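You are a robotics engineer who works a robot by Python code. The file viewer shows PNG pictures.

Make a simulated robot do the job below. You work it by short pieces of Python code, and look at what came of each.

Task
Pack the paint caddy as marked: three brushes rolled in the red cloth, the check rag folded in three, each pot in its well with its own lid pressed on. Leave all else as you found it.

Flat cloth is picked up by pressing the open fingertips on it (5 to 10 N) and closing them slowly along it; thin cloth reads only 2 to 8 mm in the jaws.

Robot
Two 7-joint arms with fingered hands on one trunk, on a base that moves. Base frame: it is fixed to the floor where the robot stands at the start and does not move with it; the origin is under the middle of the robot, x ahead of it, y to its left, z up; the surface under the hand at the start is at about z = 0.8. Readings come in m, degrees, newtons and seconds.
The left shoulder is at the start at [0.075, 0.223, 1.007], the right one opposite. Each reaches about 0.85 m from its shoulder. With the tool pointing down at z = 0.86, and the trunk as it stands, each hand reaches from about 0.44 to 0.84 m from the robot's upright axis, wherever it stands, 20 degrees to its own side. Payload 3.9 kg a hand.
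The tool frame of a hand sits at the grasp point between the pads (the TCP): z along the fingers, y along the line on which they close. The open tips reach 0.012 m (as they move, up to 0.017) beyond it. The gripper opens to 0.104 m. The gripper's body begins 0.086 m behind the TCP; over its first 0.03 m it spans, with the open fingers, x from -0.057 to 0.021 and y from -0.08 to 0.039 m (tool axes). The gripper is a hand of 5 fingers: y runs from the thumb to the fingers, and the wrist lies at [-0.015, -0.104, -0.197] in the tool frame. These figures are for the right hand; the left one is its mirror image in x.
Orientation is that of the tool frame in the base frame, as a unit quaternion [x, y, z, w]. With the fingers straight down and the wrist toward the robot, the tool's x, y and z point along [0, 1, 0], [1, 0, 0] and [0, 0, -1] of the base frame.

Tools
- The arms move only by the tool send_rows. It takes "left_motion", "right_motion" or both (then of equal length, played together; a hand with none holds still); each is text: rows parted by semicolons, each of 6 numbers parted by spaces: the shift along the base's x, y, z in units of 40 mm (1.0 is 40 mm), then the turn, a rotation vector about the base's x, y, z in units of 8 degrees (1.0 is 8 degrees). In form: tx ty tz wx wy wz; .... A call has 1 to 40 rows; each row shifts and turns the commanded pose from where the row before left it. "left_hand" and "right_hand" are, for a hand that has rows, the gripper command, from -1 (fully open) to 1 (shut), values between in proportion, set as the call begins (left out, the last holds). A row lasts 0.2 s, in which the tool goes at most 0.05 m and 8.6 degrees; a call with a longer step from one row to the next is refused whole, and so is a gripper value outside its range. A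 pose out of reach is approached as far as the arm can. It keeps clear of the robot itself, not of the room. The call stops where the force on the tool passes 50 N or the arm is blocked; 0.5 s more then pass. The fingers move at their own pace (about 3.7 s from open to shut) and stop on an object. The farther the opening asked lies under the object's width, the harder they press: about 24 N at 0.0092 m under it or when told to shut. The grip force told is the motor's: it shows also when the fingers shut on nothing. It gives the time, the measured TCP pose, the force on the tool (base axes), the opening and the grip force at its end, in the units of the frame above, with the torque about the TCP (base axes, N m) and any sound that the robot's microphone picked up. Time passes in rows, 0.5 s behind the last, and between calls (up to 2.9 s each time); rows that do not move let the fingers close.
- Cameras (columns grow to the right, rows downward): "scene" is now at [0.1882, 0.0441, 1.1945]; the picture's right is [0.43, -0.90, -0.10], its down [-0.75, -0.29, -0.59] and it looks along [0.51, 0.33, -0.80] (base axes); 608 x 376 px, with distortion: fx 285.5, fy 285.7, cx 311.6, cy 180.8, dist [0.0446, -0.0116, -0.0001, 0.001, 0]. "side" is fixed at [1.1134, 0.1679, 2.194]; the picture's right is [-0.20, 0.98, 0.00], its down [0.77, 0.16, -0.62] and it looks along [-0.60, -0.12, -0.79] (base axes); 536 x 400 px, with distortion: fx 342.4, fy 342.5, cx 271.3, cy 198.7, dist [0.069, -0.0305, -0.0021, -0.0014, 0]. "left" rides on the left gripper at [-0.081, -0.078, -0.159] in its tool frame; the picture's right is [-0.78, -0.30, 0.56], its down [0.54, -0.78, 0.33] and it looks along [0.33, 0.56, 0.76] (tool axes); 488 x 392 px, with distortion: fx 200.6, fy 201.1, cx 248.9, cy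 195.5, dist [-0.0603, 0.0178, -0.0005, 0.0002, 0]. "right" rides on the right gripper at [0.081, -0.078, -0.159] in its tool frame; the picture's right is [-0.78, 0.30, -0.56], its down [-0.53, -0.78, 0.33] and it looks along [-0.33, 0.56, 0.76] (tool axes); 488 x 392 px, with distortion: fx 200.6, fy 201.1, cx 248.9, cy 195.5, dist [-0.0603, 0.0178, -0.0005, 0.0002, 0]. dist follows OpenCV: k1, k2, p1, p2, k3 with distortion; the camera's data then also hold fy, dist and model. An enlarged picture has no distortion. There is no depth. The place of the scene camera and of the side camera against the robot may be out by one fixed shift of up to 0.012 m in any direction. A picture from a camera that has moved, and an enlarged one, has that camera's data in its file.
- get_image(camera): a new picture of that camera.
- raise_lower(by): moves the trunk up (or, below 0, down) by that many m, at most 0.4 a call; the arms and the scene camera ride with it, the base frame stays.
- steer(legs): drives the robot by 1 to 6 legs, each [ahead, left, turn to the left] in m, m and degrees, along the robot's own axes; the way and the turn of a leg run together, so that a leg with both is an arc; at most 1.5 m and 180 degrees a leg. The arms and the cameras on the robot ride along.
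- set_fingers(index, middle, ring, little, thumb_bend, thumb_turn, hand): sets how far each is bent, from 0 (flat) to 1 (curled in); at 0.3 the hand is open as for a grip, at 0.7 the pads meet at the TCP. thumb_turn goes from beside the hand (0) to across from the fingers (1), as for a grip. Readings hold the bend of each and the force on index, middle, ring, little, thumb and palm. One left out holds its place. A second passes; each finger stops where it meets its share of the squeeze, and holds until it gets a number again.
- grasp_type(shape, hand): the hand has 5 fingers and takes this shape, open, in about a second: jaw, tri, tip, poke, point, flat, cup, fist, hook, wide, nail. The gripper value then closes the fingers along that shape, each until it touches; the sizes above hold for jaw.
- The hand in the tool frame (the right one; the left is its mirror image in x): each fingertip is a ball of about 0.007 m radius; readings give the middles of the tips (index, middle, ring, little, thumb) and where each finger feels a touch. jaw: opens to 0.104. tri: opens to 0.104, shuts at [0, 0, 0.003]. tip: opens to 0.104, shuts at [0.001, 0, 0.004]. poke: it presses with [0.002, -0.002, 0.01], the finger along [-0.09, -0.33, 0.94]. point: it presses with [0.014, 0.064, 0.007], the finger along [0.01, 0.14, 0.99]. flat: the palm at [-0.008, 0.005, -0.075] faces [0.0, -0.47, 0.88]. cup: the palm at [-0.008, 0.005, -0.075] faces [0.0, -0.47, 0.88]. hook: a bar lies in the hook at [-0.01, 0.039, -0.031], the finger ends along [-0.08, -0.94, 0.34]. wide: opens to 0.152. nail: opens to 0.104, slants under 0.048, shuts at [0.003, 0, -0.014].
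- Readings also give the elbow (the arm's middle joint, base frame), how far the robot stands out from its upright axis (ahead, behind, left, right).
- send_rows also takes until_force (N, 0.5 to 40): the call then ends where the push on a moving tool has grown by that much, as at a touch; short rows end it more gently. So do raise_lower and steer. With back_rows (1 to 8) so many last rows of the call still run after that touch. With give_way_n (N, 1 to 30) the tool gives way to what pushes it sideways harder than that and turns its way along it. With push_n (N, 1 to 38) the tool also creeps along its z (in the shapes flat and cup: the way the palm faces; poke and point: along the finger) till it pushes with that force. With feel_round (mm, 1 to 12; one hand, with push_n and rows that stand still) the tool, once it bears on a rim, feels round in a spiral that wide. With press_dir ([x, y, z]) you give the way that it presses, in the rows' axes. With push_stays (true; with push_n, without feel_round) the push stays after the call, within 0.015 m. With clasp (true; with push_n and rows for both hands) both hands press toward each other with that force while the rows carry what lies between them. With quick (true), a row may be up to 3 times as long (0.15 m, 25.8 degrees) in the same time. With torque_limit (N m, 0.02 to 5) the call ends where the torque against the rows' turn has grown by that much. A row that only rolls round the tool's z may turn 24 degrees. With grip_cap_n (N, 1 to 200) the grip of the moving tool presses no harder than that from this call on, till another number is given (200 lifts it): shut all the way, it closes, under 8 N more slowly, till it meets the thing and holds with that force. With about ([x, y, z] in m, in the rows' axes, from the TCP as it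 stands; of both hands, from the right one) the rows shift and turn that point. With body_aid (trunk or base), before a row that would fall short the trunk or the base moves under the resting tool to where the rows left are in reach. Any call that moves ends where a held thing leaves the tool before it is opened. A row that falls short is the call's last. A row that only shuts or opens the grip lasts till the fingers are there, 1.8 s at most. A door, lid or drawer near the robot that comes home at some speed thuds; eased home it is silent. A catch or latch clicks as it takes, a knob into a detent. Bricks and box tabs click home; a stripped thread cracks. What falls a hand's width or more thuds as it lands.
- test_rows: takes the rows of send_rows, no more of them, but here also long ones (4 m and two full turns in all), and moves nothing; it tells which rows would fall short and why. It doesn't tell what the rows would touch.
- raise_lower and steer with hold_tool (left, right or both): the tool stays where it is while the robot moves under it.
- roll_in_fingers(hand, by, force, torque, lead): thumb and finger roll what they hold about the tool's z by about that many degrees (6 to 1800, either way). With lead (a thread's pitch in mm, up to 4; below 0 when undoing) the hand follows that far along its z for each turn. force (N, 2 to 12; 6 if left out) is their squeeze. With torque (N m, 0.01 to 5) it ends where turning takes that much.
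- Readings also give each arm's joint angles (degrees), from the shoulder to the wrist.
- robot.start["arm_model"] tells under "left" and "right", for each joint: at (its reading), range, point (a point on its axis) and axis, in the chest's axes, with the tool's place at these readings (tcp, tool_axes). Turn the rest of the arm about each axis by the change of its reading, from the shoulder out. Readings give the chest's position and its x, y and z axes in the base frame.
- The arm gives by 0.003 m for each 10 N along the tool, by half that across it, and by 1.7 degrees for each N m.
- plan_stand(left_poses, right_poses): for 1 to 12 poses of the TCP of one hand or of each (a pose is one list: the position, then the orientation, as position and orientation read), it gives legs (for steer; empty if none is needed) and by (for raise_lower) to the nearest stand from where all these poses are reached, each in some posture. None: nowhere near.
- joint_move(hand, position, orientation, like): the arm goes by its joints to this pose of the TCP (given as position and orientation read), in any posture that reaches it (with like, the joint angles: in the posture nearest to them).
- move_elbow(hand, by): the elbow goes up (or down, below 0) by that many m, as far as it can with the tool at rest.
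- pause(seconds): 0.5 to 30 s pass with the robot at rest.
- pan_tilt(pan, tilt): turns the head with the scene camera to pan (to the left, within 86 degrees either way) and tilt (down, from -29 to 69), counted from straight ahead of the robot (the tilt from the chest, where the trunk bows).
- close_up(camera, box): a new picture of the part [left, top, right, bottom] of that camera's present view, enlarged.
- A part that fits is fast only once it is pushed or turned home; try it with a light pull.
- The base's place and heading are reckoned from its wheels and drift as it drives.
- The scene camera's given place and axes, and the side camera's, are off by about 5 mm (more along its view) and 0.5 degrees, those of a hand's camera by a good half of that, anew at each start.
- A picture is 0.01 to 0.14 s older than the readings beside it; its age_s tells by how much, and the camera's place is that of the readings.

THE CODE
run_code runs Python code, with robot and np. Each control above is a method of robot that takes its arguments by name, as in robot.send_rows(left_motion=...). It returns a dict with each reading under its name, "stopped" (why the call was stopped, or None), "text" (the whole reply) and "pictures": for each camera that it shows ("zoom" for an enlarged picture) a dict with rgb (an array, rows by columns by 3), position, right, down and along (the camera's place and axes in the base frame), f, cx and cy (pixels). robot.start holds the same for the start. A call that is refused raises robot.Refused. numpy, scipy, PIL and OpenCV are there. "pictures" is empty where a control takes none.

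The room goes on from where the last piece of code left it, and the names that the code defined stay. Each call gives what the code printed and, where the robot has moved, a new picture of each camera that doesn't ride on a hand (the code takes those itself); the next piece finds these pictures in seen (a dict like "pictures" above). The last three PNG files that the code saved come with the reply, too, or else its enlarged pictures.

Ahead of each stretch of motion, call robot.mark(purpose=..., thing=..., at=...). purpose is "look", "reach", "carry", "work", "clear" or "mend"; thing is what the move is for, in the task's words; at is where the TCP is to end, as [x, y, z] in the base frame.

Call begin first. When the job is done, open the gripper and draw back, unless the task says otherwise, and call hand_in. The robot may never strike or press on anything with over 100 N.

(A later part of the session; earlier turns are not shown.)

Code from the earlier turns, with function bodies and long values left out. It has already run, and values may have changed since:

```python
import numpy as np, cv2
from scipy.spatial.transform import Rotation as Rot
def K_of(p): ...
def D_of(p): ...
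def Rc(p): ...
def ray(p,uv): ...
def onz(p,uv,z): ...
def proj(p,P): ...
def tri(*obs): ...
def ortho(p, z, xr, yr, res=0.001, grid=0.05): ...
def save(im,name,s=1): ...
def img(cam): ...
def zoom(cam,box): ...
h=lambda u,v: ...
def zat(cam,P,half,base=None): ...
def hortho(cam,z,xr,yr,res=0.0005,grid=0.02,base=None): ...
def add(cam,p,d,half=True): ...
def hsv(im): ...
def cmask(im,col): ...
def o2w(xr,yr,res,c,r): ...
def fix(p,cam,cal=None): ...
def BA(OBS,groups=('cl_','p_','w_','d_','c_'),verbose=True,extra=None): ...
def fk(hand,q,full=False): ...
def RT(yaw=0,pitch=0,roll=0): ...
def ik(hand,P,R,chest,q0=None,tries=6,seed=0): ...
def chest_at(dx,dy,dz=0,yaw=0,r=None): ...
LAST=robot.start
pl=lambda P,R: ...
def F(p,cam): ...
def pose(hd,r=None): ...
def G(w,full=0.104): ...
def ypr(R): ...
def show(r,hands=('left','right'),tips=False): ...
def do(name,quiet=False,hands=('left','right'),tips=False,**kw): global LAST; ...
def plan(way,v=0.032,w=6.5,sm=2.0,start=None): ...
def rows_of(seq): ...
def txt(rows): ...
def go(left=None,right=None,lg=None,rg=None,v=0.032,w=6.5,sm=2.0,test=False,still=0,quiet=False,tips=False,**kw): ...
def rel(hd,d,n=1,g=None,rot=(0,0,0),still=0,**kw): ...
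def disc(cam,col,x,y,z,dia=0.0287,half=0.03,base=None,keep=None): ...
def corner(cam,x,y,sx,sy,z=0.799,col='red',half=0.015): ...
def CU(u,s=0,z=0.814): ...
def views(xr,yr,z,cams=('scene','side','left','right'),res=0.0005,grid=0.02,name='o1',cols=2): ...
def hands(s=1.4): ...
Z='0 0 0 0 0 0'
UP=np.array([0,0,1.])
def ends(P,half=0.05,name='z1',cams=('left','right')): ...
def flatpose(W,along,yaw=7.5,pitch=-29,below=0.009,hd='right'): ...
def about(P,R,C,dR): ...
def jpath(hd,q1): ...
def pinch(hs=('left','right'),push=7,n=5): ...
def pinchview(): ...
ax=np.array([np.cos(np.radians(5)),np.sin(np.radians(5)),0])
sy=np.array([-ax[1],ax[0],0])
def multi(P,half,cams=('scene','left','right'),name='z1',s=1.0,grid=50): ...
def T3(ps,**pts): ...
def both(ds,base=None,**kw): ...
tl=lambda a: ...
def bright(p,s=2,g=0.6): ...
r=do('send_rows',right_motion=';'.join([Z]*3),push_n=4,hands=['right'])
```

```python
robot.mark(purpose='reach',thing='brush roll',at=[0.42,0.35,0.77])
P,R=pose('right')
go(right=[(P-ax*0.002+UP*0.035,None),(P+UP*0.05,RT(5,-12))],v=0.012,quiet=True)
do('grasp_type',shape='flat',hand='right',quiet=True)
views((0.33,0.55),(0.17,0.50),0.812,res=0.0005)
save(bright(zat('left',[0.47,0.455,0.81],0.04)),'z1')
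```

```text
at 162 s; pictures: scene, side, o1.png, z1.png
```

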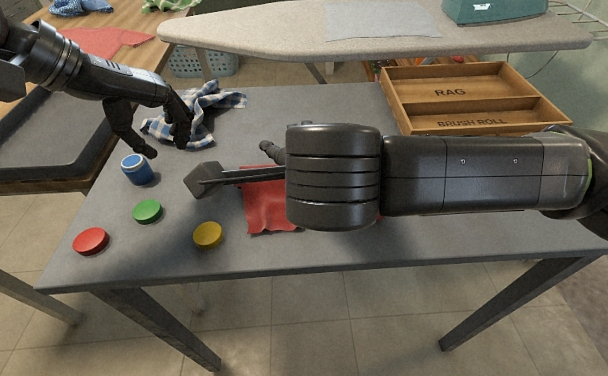

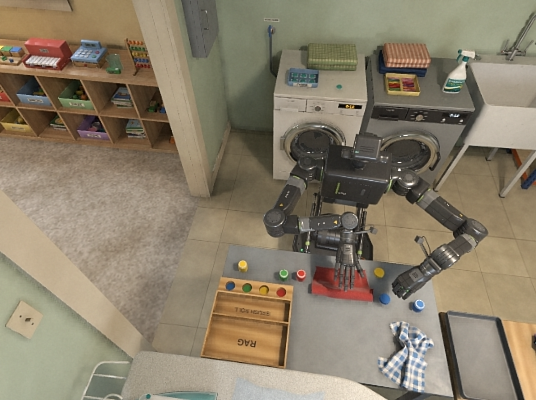

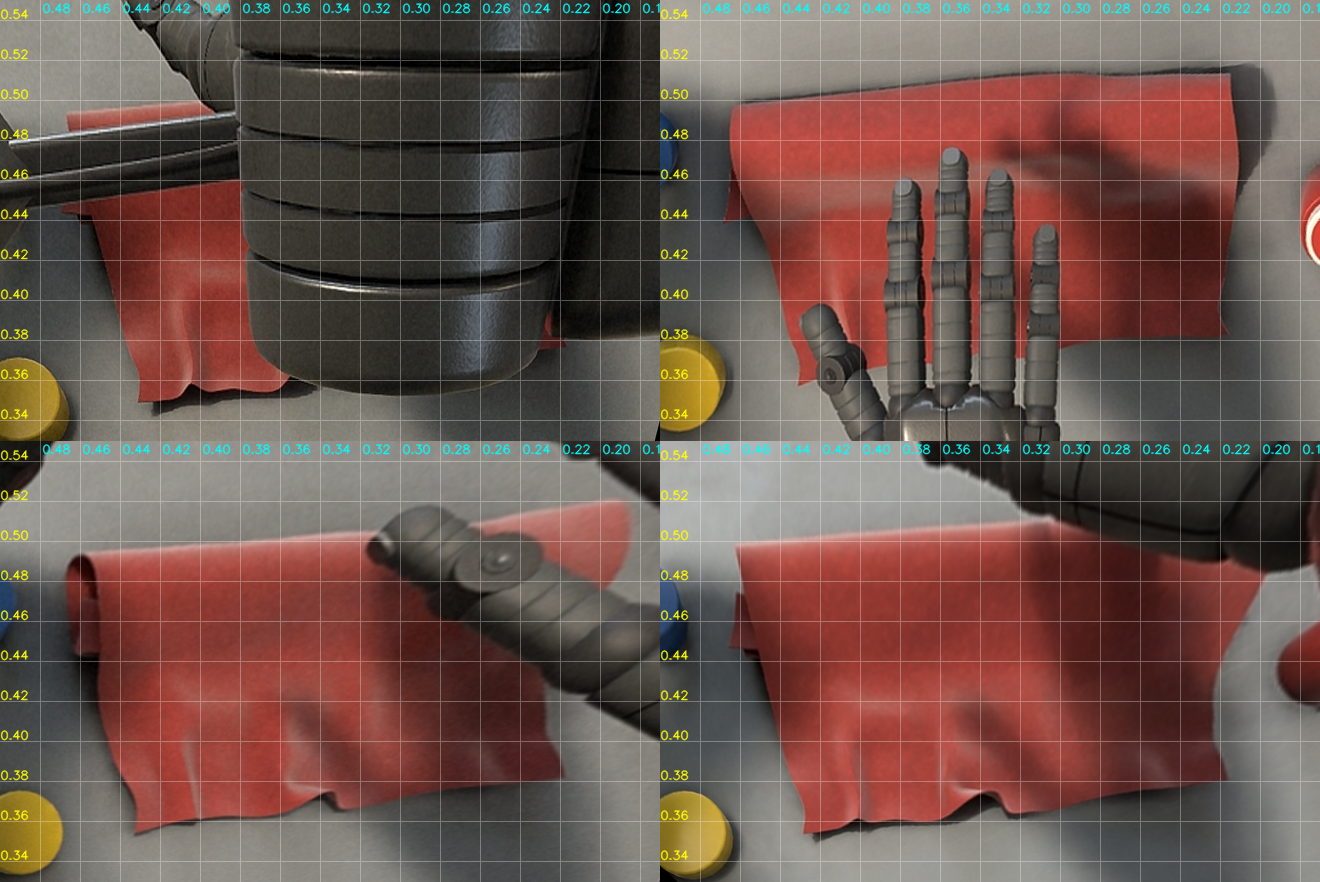

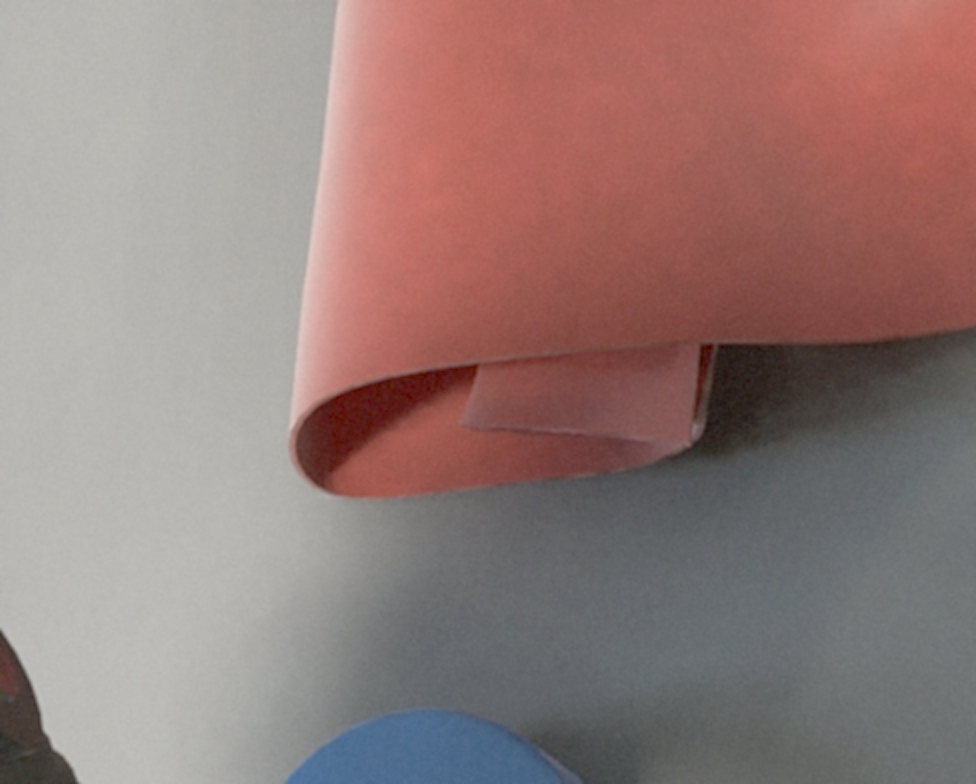

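```python
ax=np.array([np.cos(np.radians(4.5)),np.sin(np.radians(4.5)),0]); sy=np.array([-ax[1],ax[0],0])
Ph,Rh=flatpose((0.485,0.345,0.85),0.088,4.5,-28); Pc=Ph-UP*0.015
t=go(right=[(Ph,Rh),(Pc-UP*0.018,Rh),(Pc-UP*0.018+ax*0.24,Rh)],test=True)
if 'every row' in t:
    go(right=[(Ph,Rh),(Pc,Rh)],v=[0.02,0.01],w=5); print(LAST['right_elbow'])
    rel('right',(0,0,-0.024),n=9,until_force=2.0); print(LAST['right_wrist_torque'])
    robot.mark(purpose='work',thing='roll the brushes in the red cloth',at=(pose('right')[0]+ax*0.15).tolist())
    go(right=[(pose('right')[0]+ax*0.06,None)],v=0.007,sm=1,push_n=3); print(LAST['right_wrist_torque'])
    save(bright(zat('left',[0.50,0.455,0.81],0.05)),'z1'); save(bright(zat('scene',[0.49,0.345,0.81],0.12),g=0.8),'z2'); save(bright(zat('side',[0.49,0.345,0.81],0.12),g=0.8),'z3')
```

```text
14 rows: every row is in reach
right fingertips at the last pose, as now bent (base frame): [[0.737, 0.387, 0.818], [0.752, 0.365, 0.821], [0.741, 0.343, 0.815], [0.719, 0.32, 0.819], [0.688, 0.418, 0.822]]
t 163.9 stopped: None | base [-0.0906, 0.3283, 0.2] chest z 1.0131
  right [0.4268 0.351  0.7756] [  4.6 -27.8   0.1] F [-0.3, -0.2, 0.3] open 0.0 grip 0.1 ff [0.0, 0.0, 0.1, 0.0, 0.0, 0.0] q [90, 18, -98, 120, 8, -97, 97]
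  note: ["right joints allow a turn about the tool's z of: [70.0, -100.0]"]
[0.294, 0.022, 0.927]
t 165.7 stopped: stopped in row 6 (right hand): the force on the tool changed by as much as was asked; the commanded pose now lies on the row's line, as far along as the tool got | base [-0.0906, 0.3283, 0.2] chest z 1.0132
  right [0.4273 0.3506 0.7653] [  4.7 -28.   -0.2] F [-0.7, -0.2, 2.0] open 0.0 grip 0.1 ff [0.0, 0.0, 0.0, 0.0, 0.0, 0.0] q [88, 18, -98, 120, 7, -96, 97]
  note: ["right joints allow a turn about the tool's z of: [30.0, -100.0]", "stopped in row 6 (right hand): the force on the tool changed by as much as was asked; the commanded pose now lies on the row's line, as far along as the tool got"]
[-0.09, -0.12, -0.02]
t 168.1 stopped: None | base [-0.0906, 0.3283, 0.2] chest z 1.0131
  right [0.4868 0.3554 0.76  ] [  4.4 -28.    0.2] F [-0.5, -0.1, 0.3] open 0.0 grip 0.1 ff [0.1, 0.0, 0.0, 0.0, 0.0, 0.0] q [88, 18, -96, 108, 8, -85, 94]
  note: ["right joints allow a turn about the tool's z of: [50.0, -90.0]"]
[-0.01, -0.01, -0.02]
at 168 s; pictures: scene, side, z1.png, z2.png, z3.png
```

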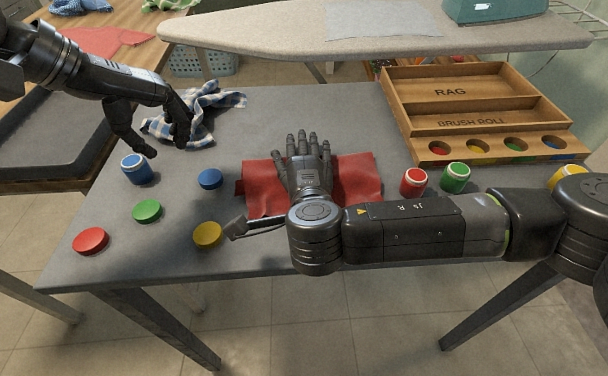

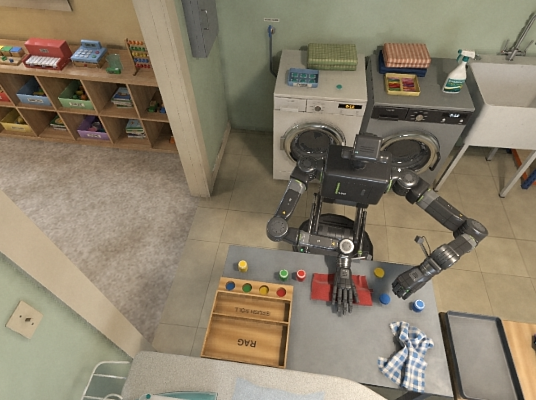

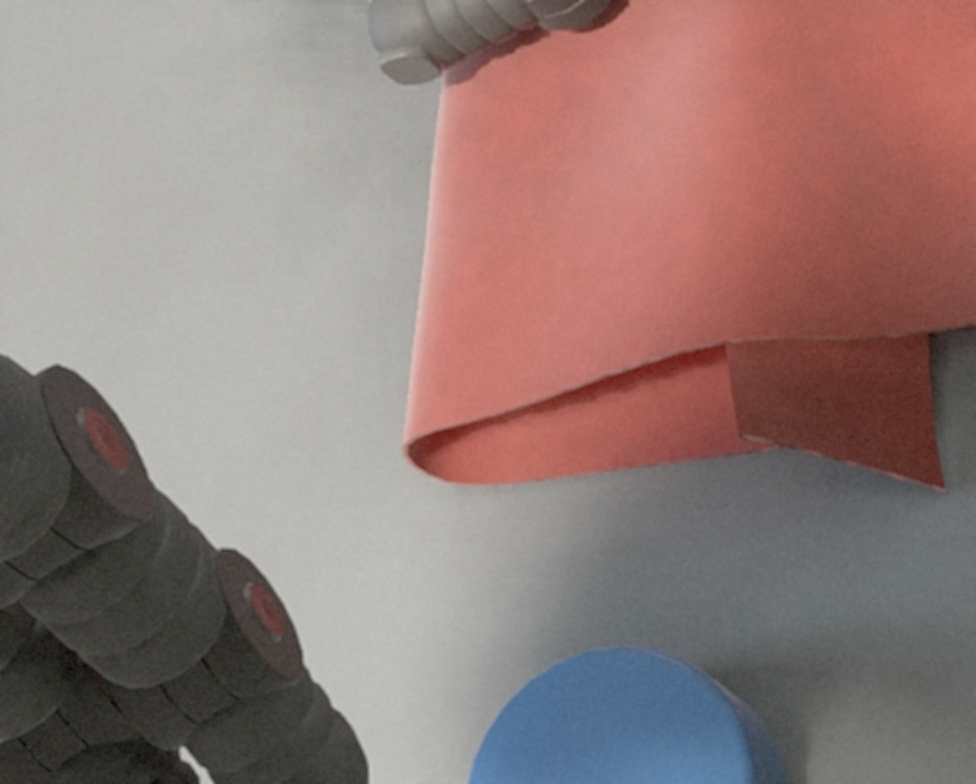

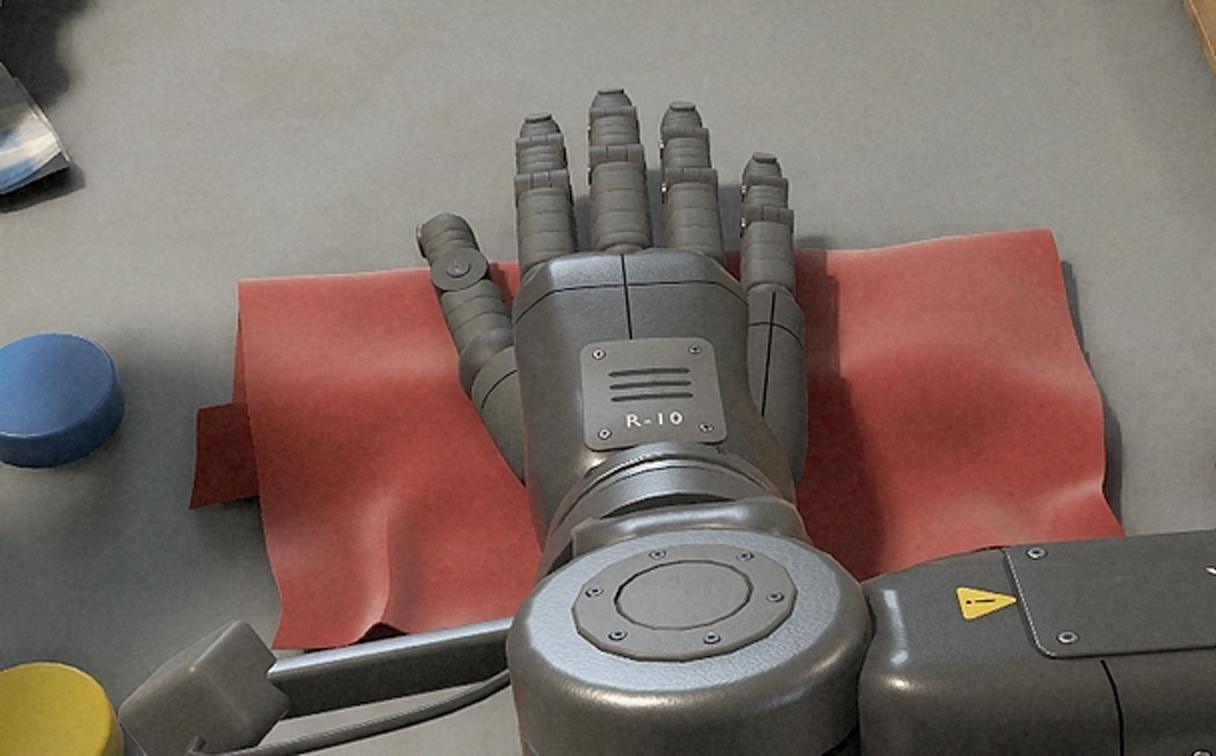

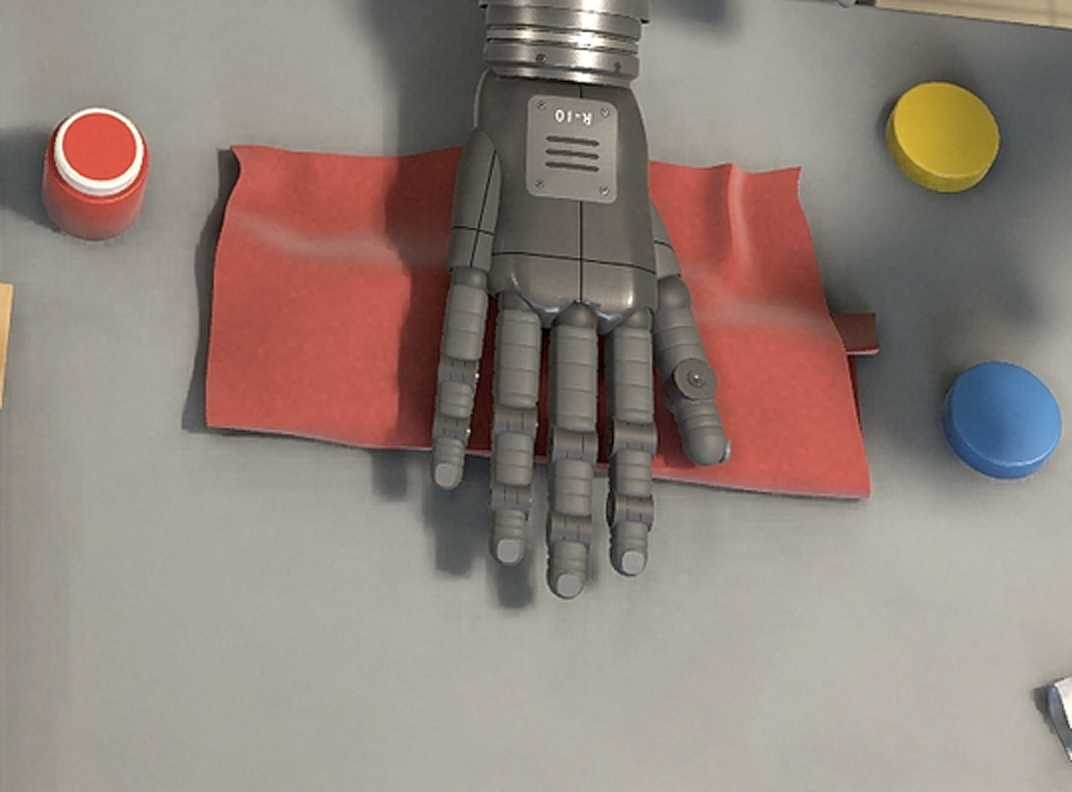

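```python
views((0.39,0.58),(0.19,0.50),0.812,res=0.0005)
P,R=pose('right')
P2,R2=about(P,R,(0.52,0.345,0.8205),Rot.from_rotvec(sy*np.radians(6)))
robot.mark(purpose='mend',thing='brush roll',at=(P2-ax*0.055).tolist())
go(right=[(P2,R2)],v=0.005,w=3,sm=1,quiet=True)
rel('right',(0,0,-0.012),n=6,until_force=1.5); print(LAST['right_wrist_torque'])
P,R=pose('right'); print([ (P+R.apply(t)).round(3) for t in LAST['right_fingertips']])
save(bright(zat('left',[0.50,0.43,0.81],0.06)),'z1')
```

```text
t 171.0 stopped: stopped in row 6 (right hand): the force on the tool changed by as much as was asked; the commanded pose now lies on the row's line, as far along as the tool got | base [-0.0906, 0.3283, 0.2] chest z 1.0131
  right [0.4803 0.3553 0.7554] [  4.5 -22.1   0.2] F [-0.6, 0.0, 1.2] open 0.0 grip 0.0 ff [0.0, 0.0, 0.0, 0.0, 0.0, 0.1] q [88, 18, -93, 108, 15, -85, 91]
  note: ["right joints allow a turn about the tool's z of: [90.0, -70.0]", "stopped in row 6 (right hand): the force on the tool changed by as much as was asked; the commanded pose now lies on the row's line, as far along as the tool got"]
[0.03, -0.03, -0.01]
[array([0.559, 0.373, 0.814]), array([0.572, 0.351, 0.814]), array([0.565, 0.329, 0.814]), array([0.541, 0.305, 0.818]), array([0.512, 0.399, 0.821])]
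at 171 s; pictures: scene, side, o1.png, z1.png
```

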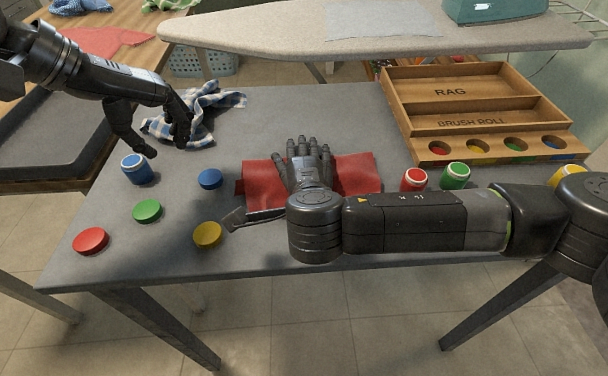

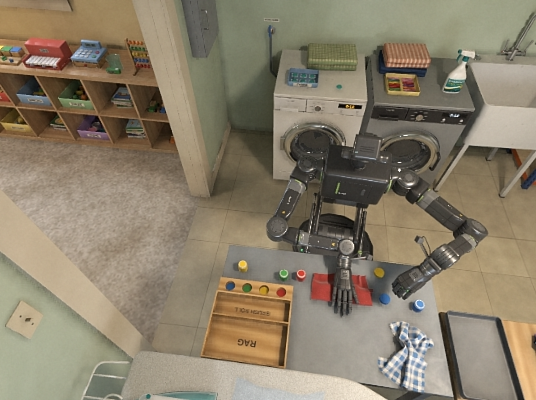

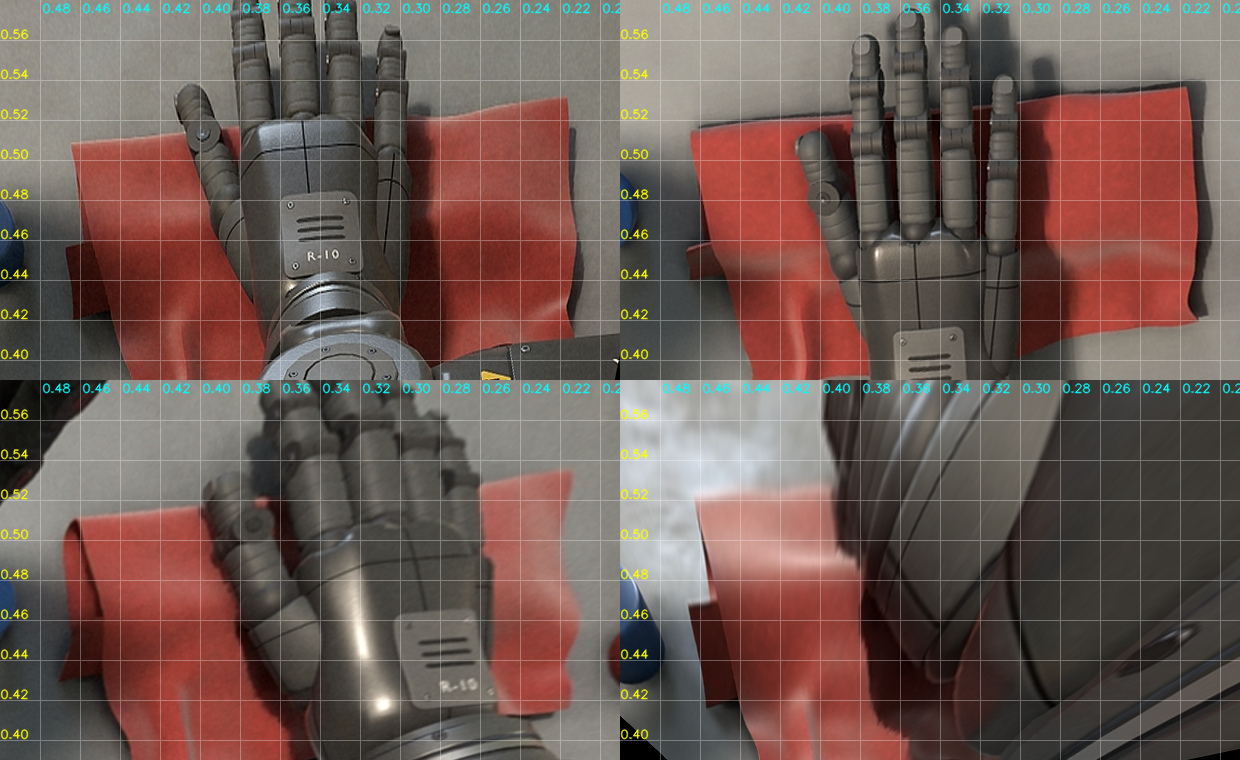

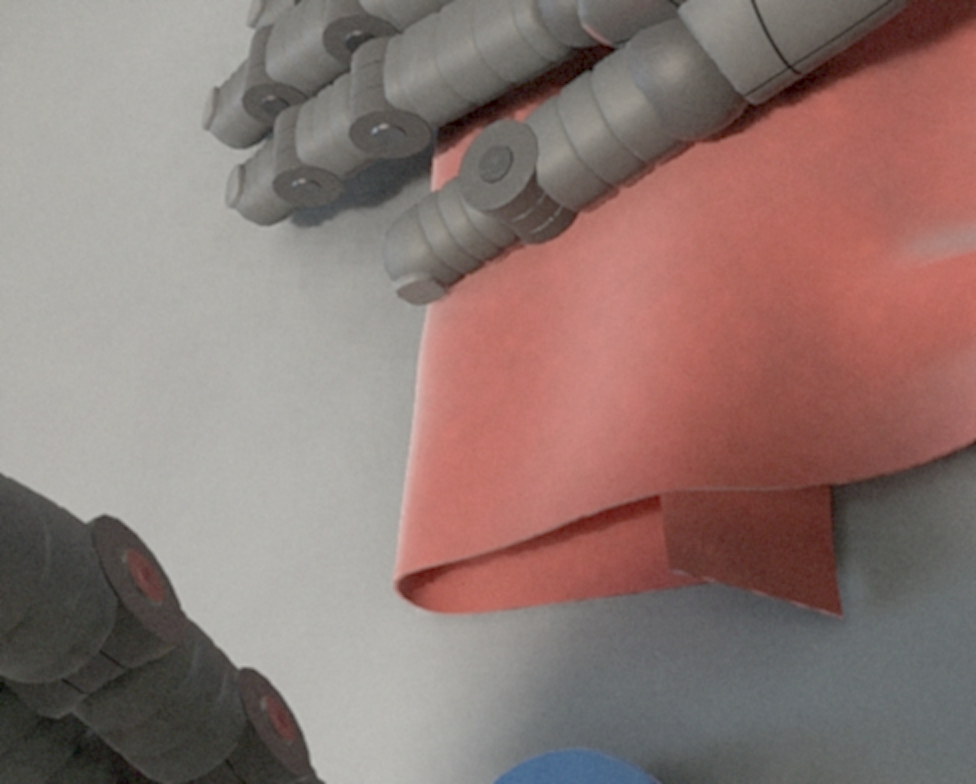

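```python
P,R=pose('right')
go(right=[(P-ax*0.04,None)],v=0.006,sm=1,push_n=2.5); print(LAST['right_wrist_torque'])
views((0.36,0.55),(0.19,0.50),0.812,res=0.0005)
save(bright(zat('left',[0.47,0.44,0.81],0.055)),'z1'); save(bright(zat('right',[0.46,0.44,0.81],0.05)),'z2')
```

```text
t 173.2 stopped: None | base [-0.0906, 0.3283, 0.2] chest z 1.0132
  right [0.4407 0.3521 0.7567] [  4.5 -22.    0.1] F [0.3, 0.0, 1.2] open 0.0 grip 0.0 ff [0.0, 0.0, 0.0, 0.0, 0.1, 0.1] q [87, 19, -93, 115, 13, -92, 92]
  note: ["right joints allow a turn about the tool's z of: [80.0, -80.0]"]
[0.01, 0.0, -0.01]
at 173 s; pictures: scene, side, o1.png, z1.png, z2.png
```

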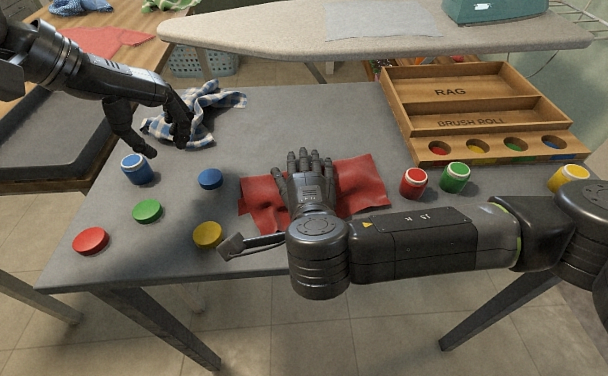

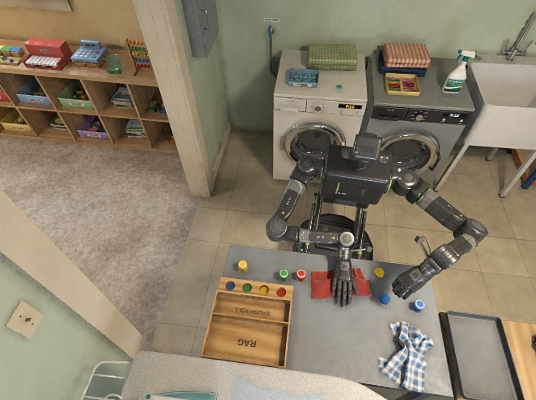

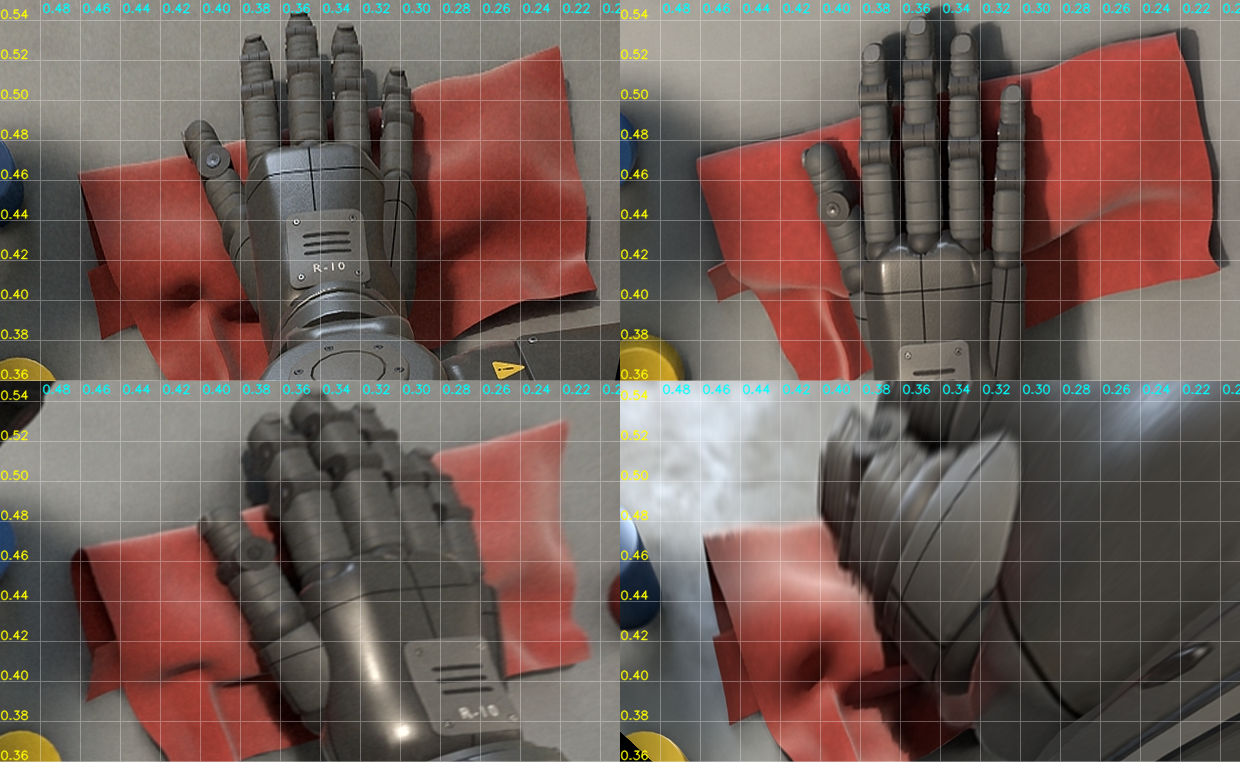

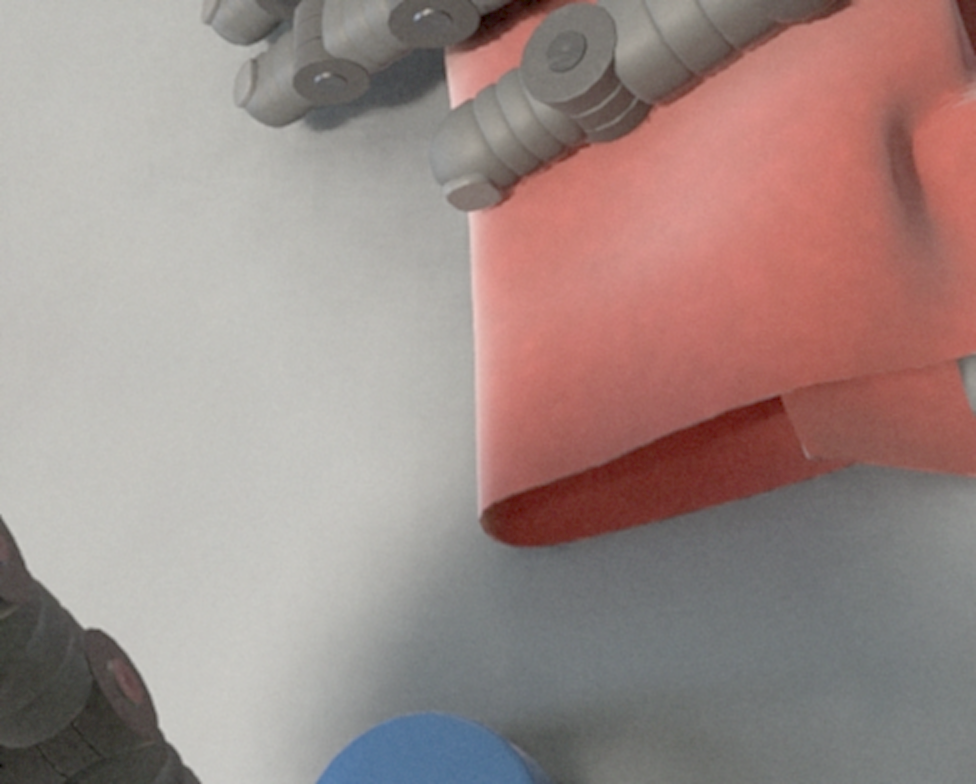

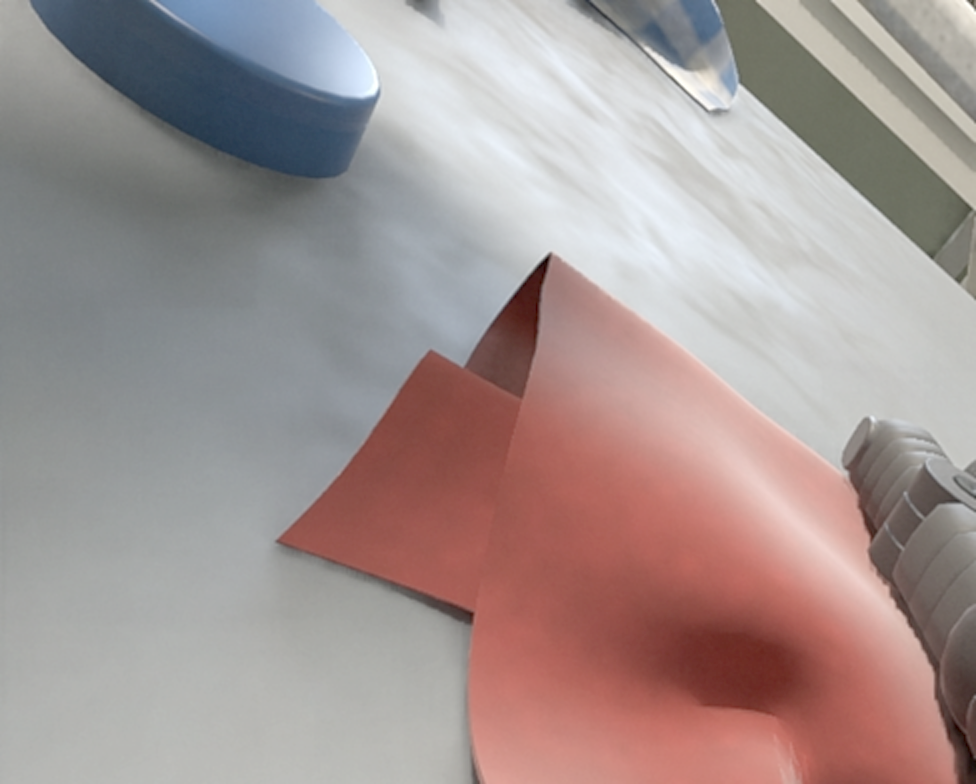

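```python
robot.mark(purpose='mend',thing='red cloth round the brushes',at=[0.43,0.22,0.87])
P,R=pose('right')
go(right=[(P+UP*0.04,None),((0.43,0.20,0.88),RT(30,-5))],v=[0.012,0.03],quiet=True)
do('grasp_type',shape='jaw',hand='right',hands=['right'])
views((0.30,0.56),(0.17,0.50),0.806,res=0.0005)
save(bright(zat('right',[0.47,0.24,0.81],0.06)),'z1');save(bright(zat('scene',[0.44,0.34,0.81],0.12),g=0.8),'z2')
```

```text
t 177.5 stopped: None | base [-0.0906, 0.3283, 0.2] chest z 1.0137
  right [0.4298 0.2007 0.8783] [30.  -5.1 -0.2] F [-0.2, -0.1, 0.2] open 0.1 grip 0.1 ff [0.0, 0.0, 0.0, 0.0, 0.0, 0.0] q [102, 52, -76, 120, 69, -69, 41]
at 178 s; pictures: scene, side, o1.png, z1.png, z2.png
```

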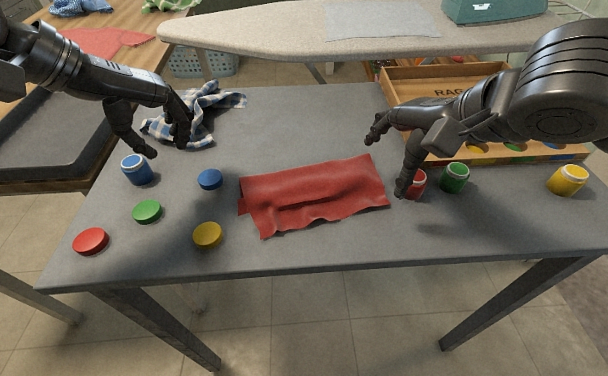

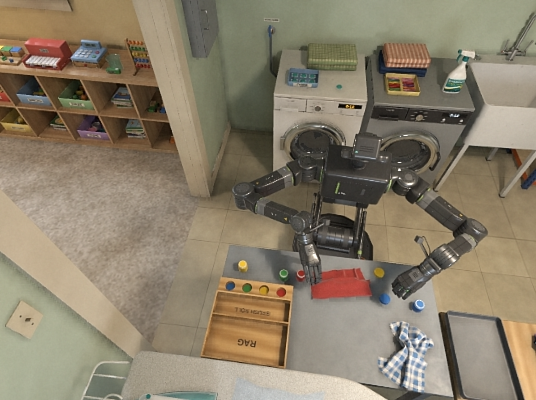

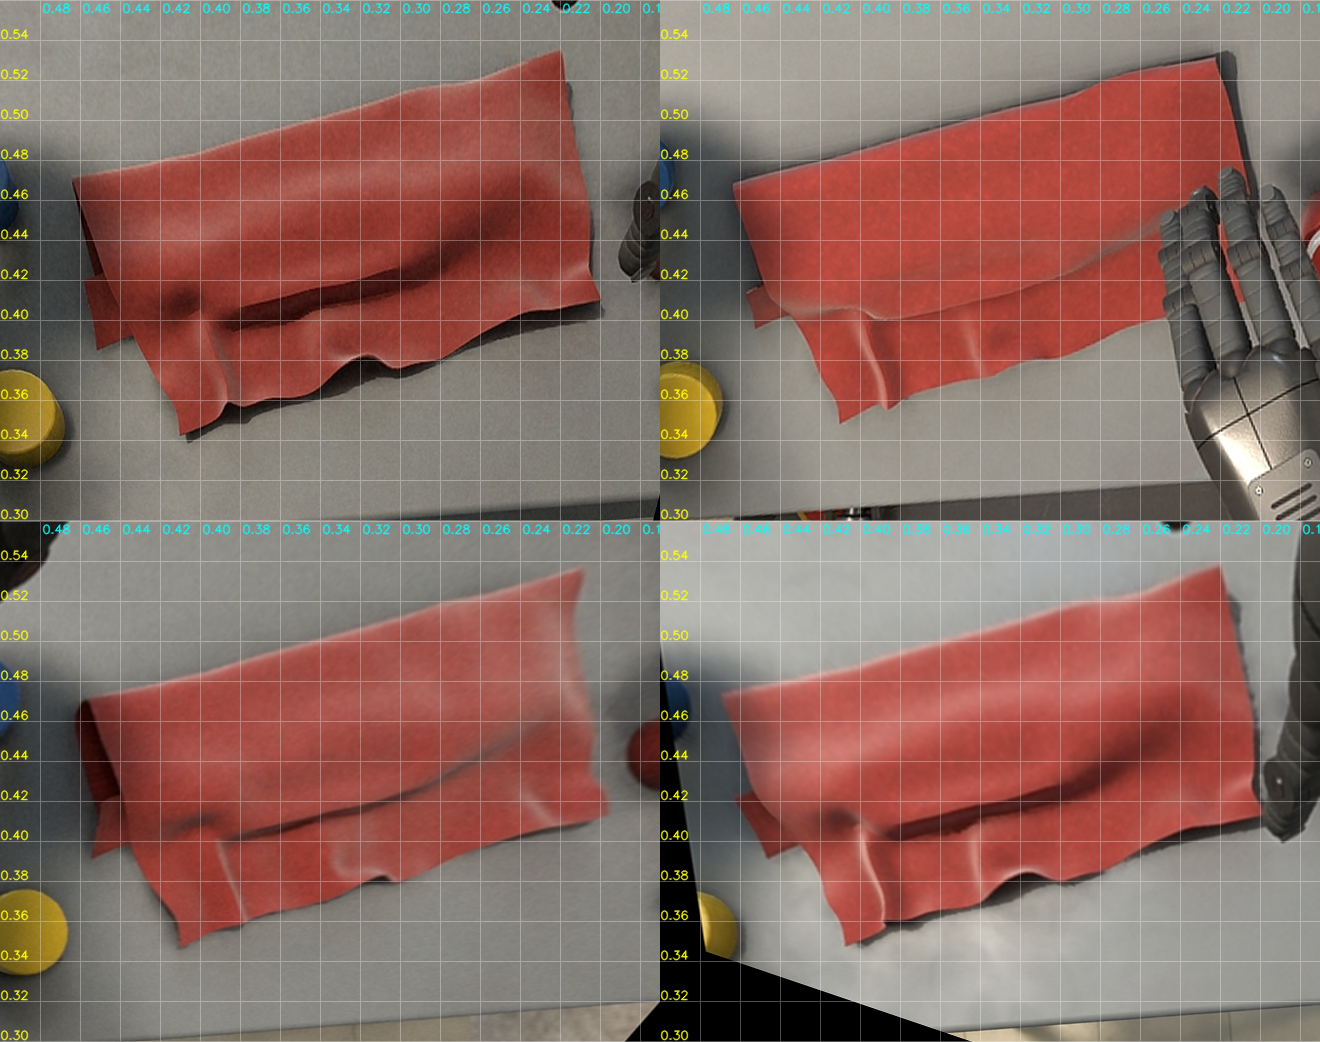

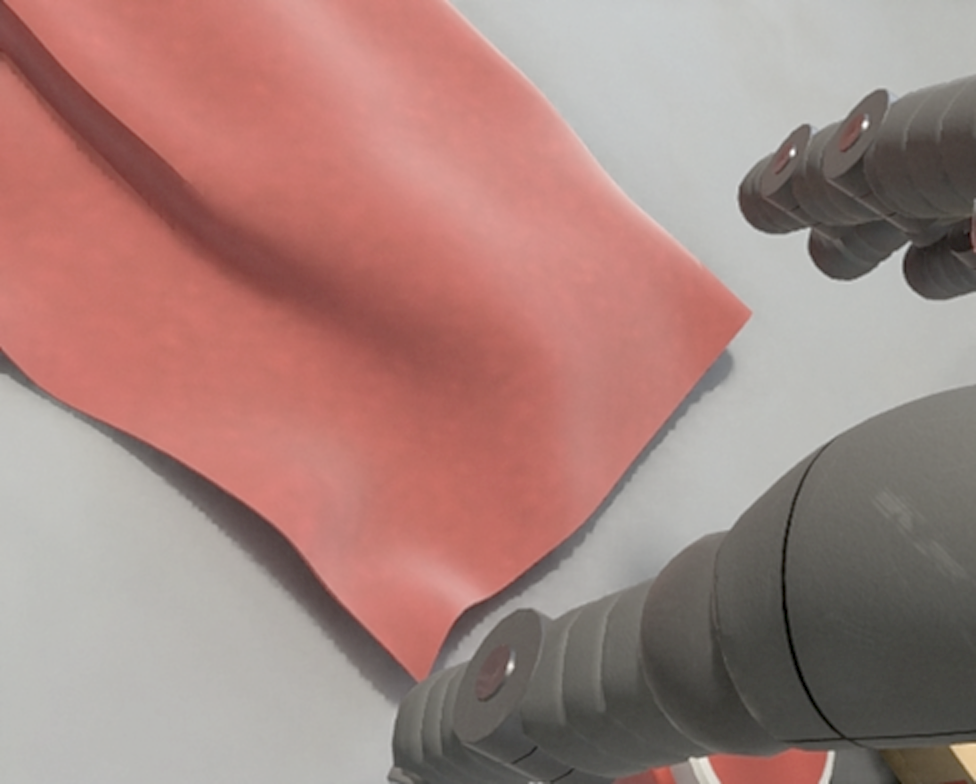

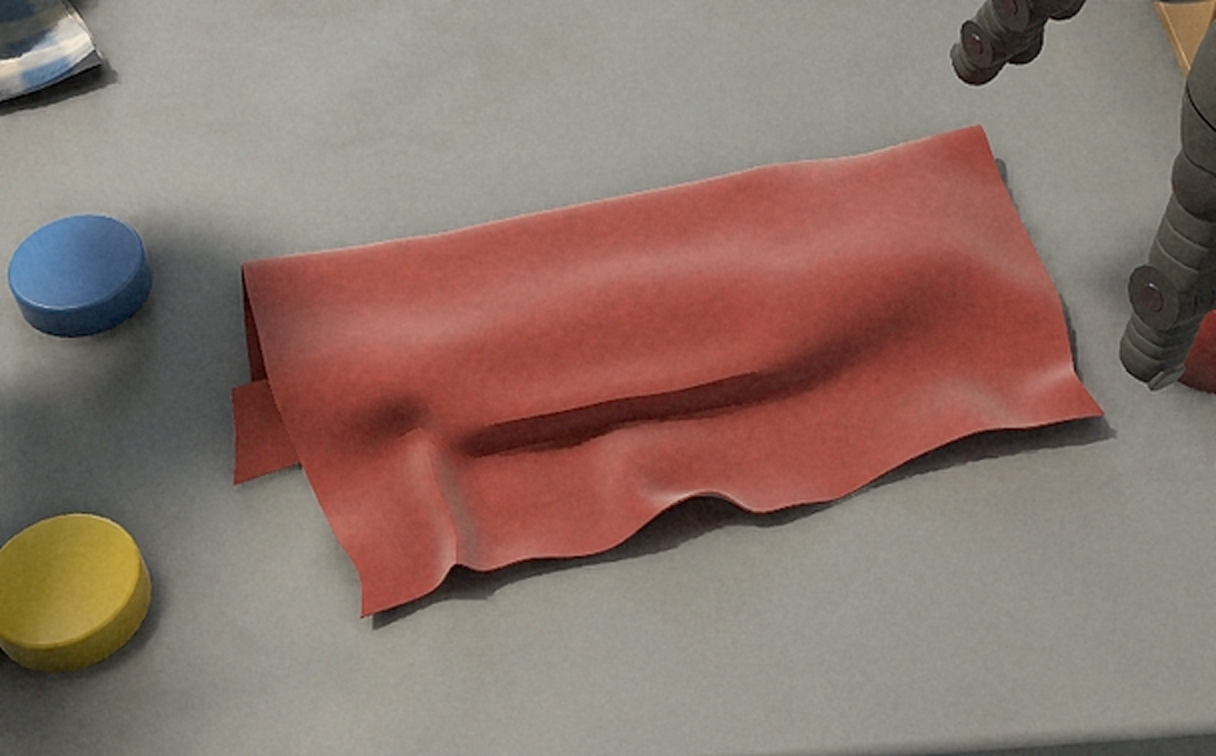

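```python
def setax(a):
    global ax,sy
    ax=np.array([np.cos(np.radians(a)),np.sin(np.radians(a)),0]); sy=np.array([-ax[1],ax[0],0])
setax(14)
PL,RL=np.array([0.376,0.3965,0.816]),RT(-6); PR,RR=np.array([0.4275,0.2425,0.816]),RT(34)
wl=[(PL+UP*0.055+[0.01,0.02,0],RL),(PL+UP*0.03,RL),(PL,RL)]; wr=[(PR+UP*0.06,RR),(PR+UP*0.03,RR),(PR,RR)]
t=go(left=wl+[(PL+ax*0.11+UP*0.14,None)],right=wr+[(PR+ax*0.11+UP*0.14,None)],test=True)
robot.mark(purpose='mend',thing='loose end of the red cloth',at=PR.tolist())
if 'every row' in t:
    go(left=wl[:2],right=wr[:2],v=[0.018,0.008],lg=G(0.026),rg=G(0.026),still=2)
    go(left=wl[2:],right=wr[2:],v=0.01,sm=1)
    pinchview()
```

```text
18 rows: every row is in reach
left fingertips at the last pose, as now bent (base frame): [[0.502, 0.415, 0.952], [0.505, 0.432, 0.952], [0.505, 0.448, 0.956], [0.509, 0.463, 0.968], [0.462, 0.425, 0.953]]
right fingertips at the last pose, as now bent (base frame): [[0.581, 0.308, 0.954], [0.593, 0.295, 0.953], [0.605, 0.282, 0.957], [0.609, 0.265, 0.977], [0.487, 0.246, 0.953]]
t 181.1 stopped: None | base [-0.0906, 0.3283, 0.2] chest z 1.013
  left [0.3762 0.3957 0.8456] [-6.2  0.2 -0. ] F [-0.1, 0.2, -0.3] open 0.0265 grip 0.0 ff [0.1, 0.0, 0.0, 0.0, 0.0, 0.0] q [93, 33, -70, 127, 53, -101, 78]
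  right [0.4269 0.2415 0.8466] [34.1 -0.   0.2] F [-0.1, -0.1, 0.4] open 0.0239 grip 0.1 ff [0.0, 0.0, 0.0, 0.1, 0.0, 0.0] q [101, 44, -79, 116, 69, -70, 40]
  note: ["left joints allow a turn about the tool's z of: [240.0, -130.0]", "right joints allow a turn about the tool's z of: [160.0, -190.0]"]
t 182.6 stopped: None | base [-0.0906, 0.3283, 0.2] chest z 1.0134
  left [0.3758 0.3967 0.8164] [-6.2  0.2 -0. ] F [0.1, 0.3, 0.0] open 0.0265 grip 0.1 ff [0.0, 0.0, 0.1, 0.1, 0.1, 0.1] q [89, 34, -73, 128, 49, -99, 78]
  right [0.4284 0.2426 0.8161] [34.1 -0.   0.2] F [-0.4, -0.1, 1.0] open 0.0239 grip 0.1 ff [0.1, 0.0, 0.1, 0.0, 0.0, 0.1] q [98, 44, -82, 116, 65, -67, 42]
  note: ["left joints allow a turn about the tool's z of: [240.0, -130.0]", "right joints allow a turn about the tool's z of: [140.0, -190.0]"]
at 183 s; pictures: scene, side, z2.png
```

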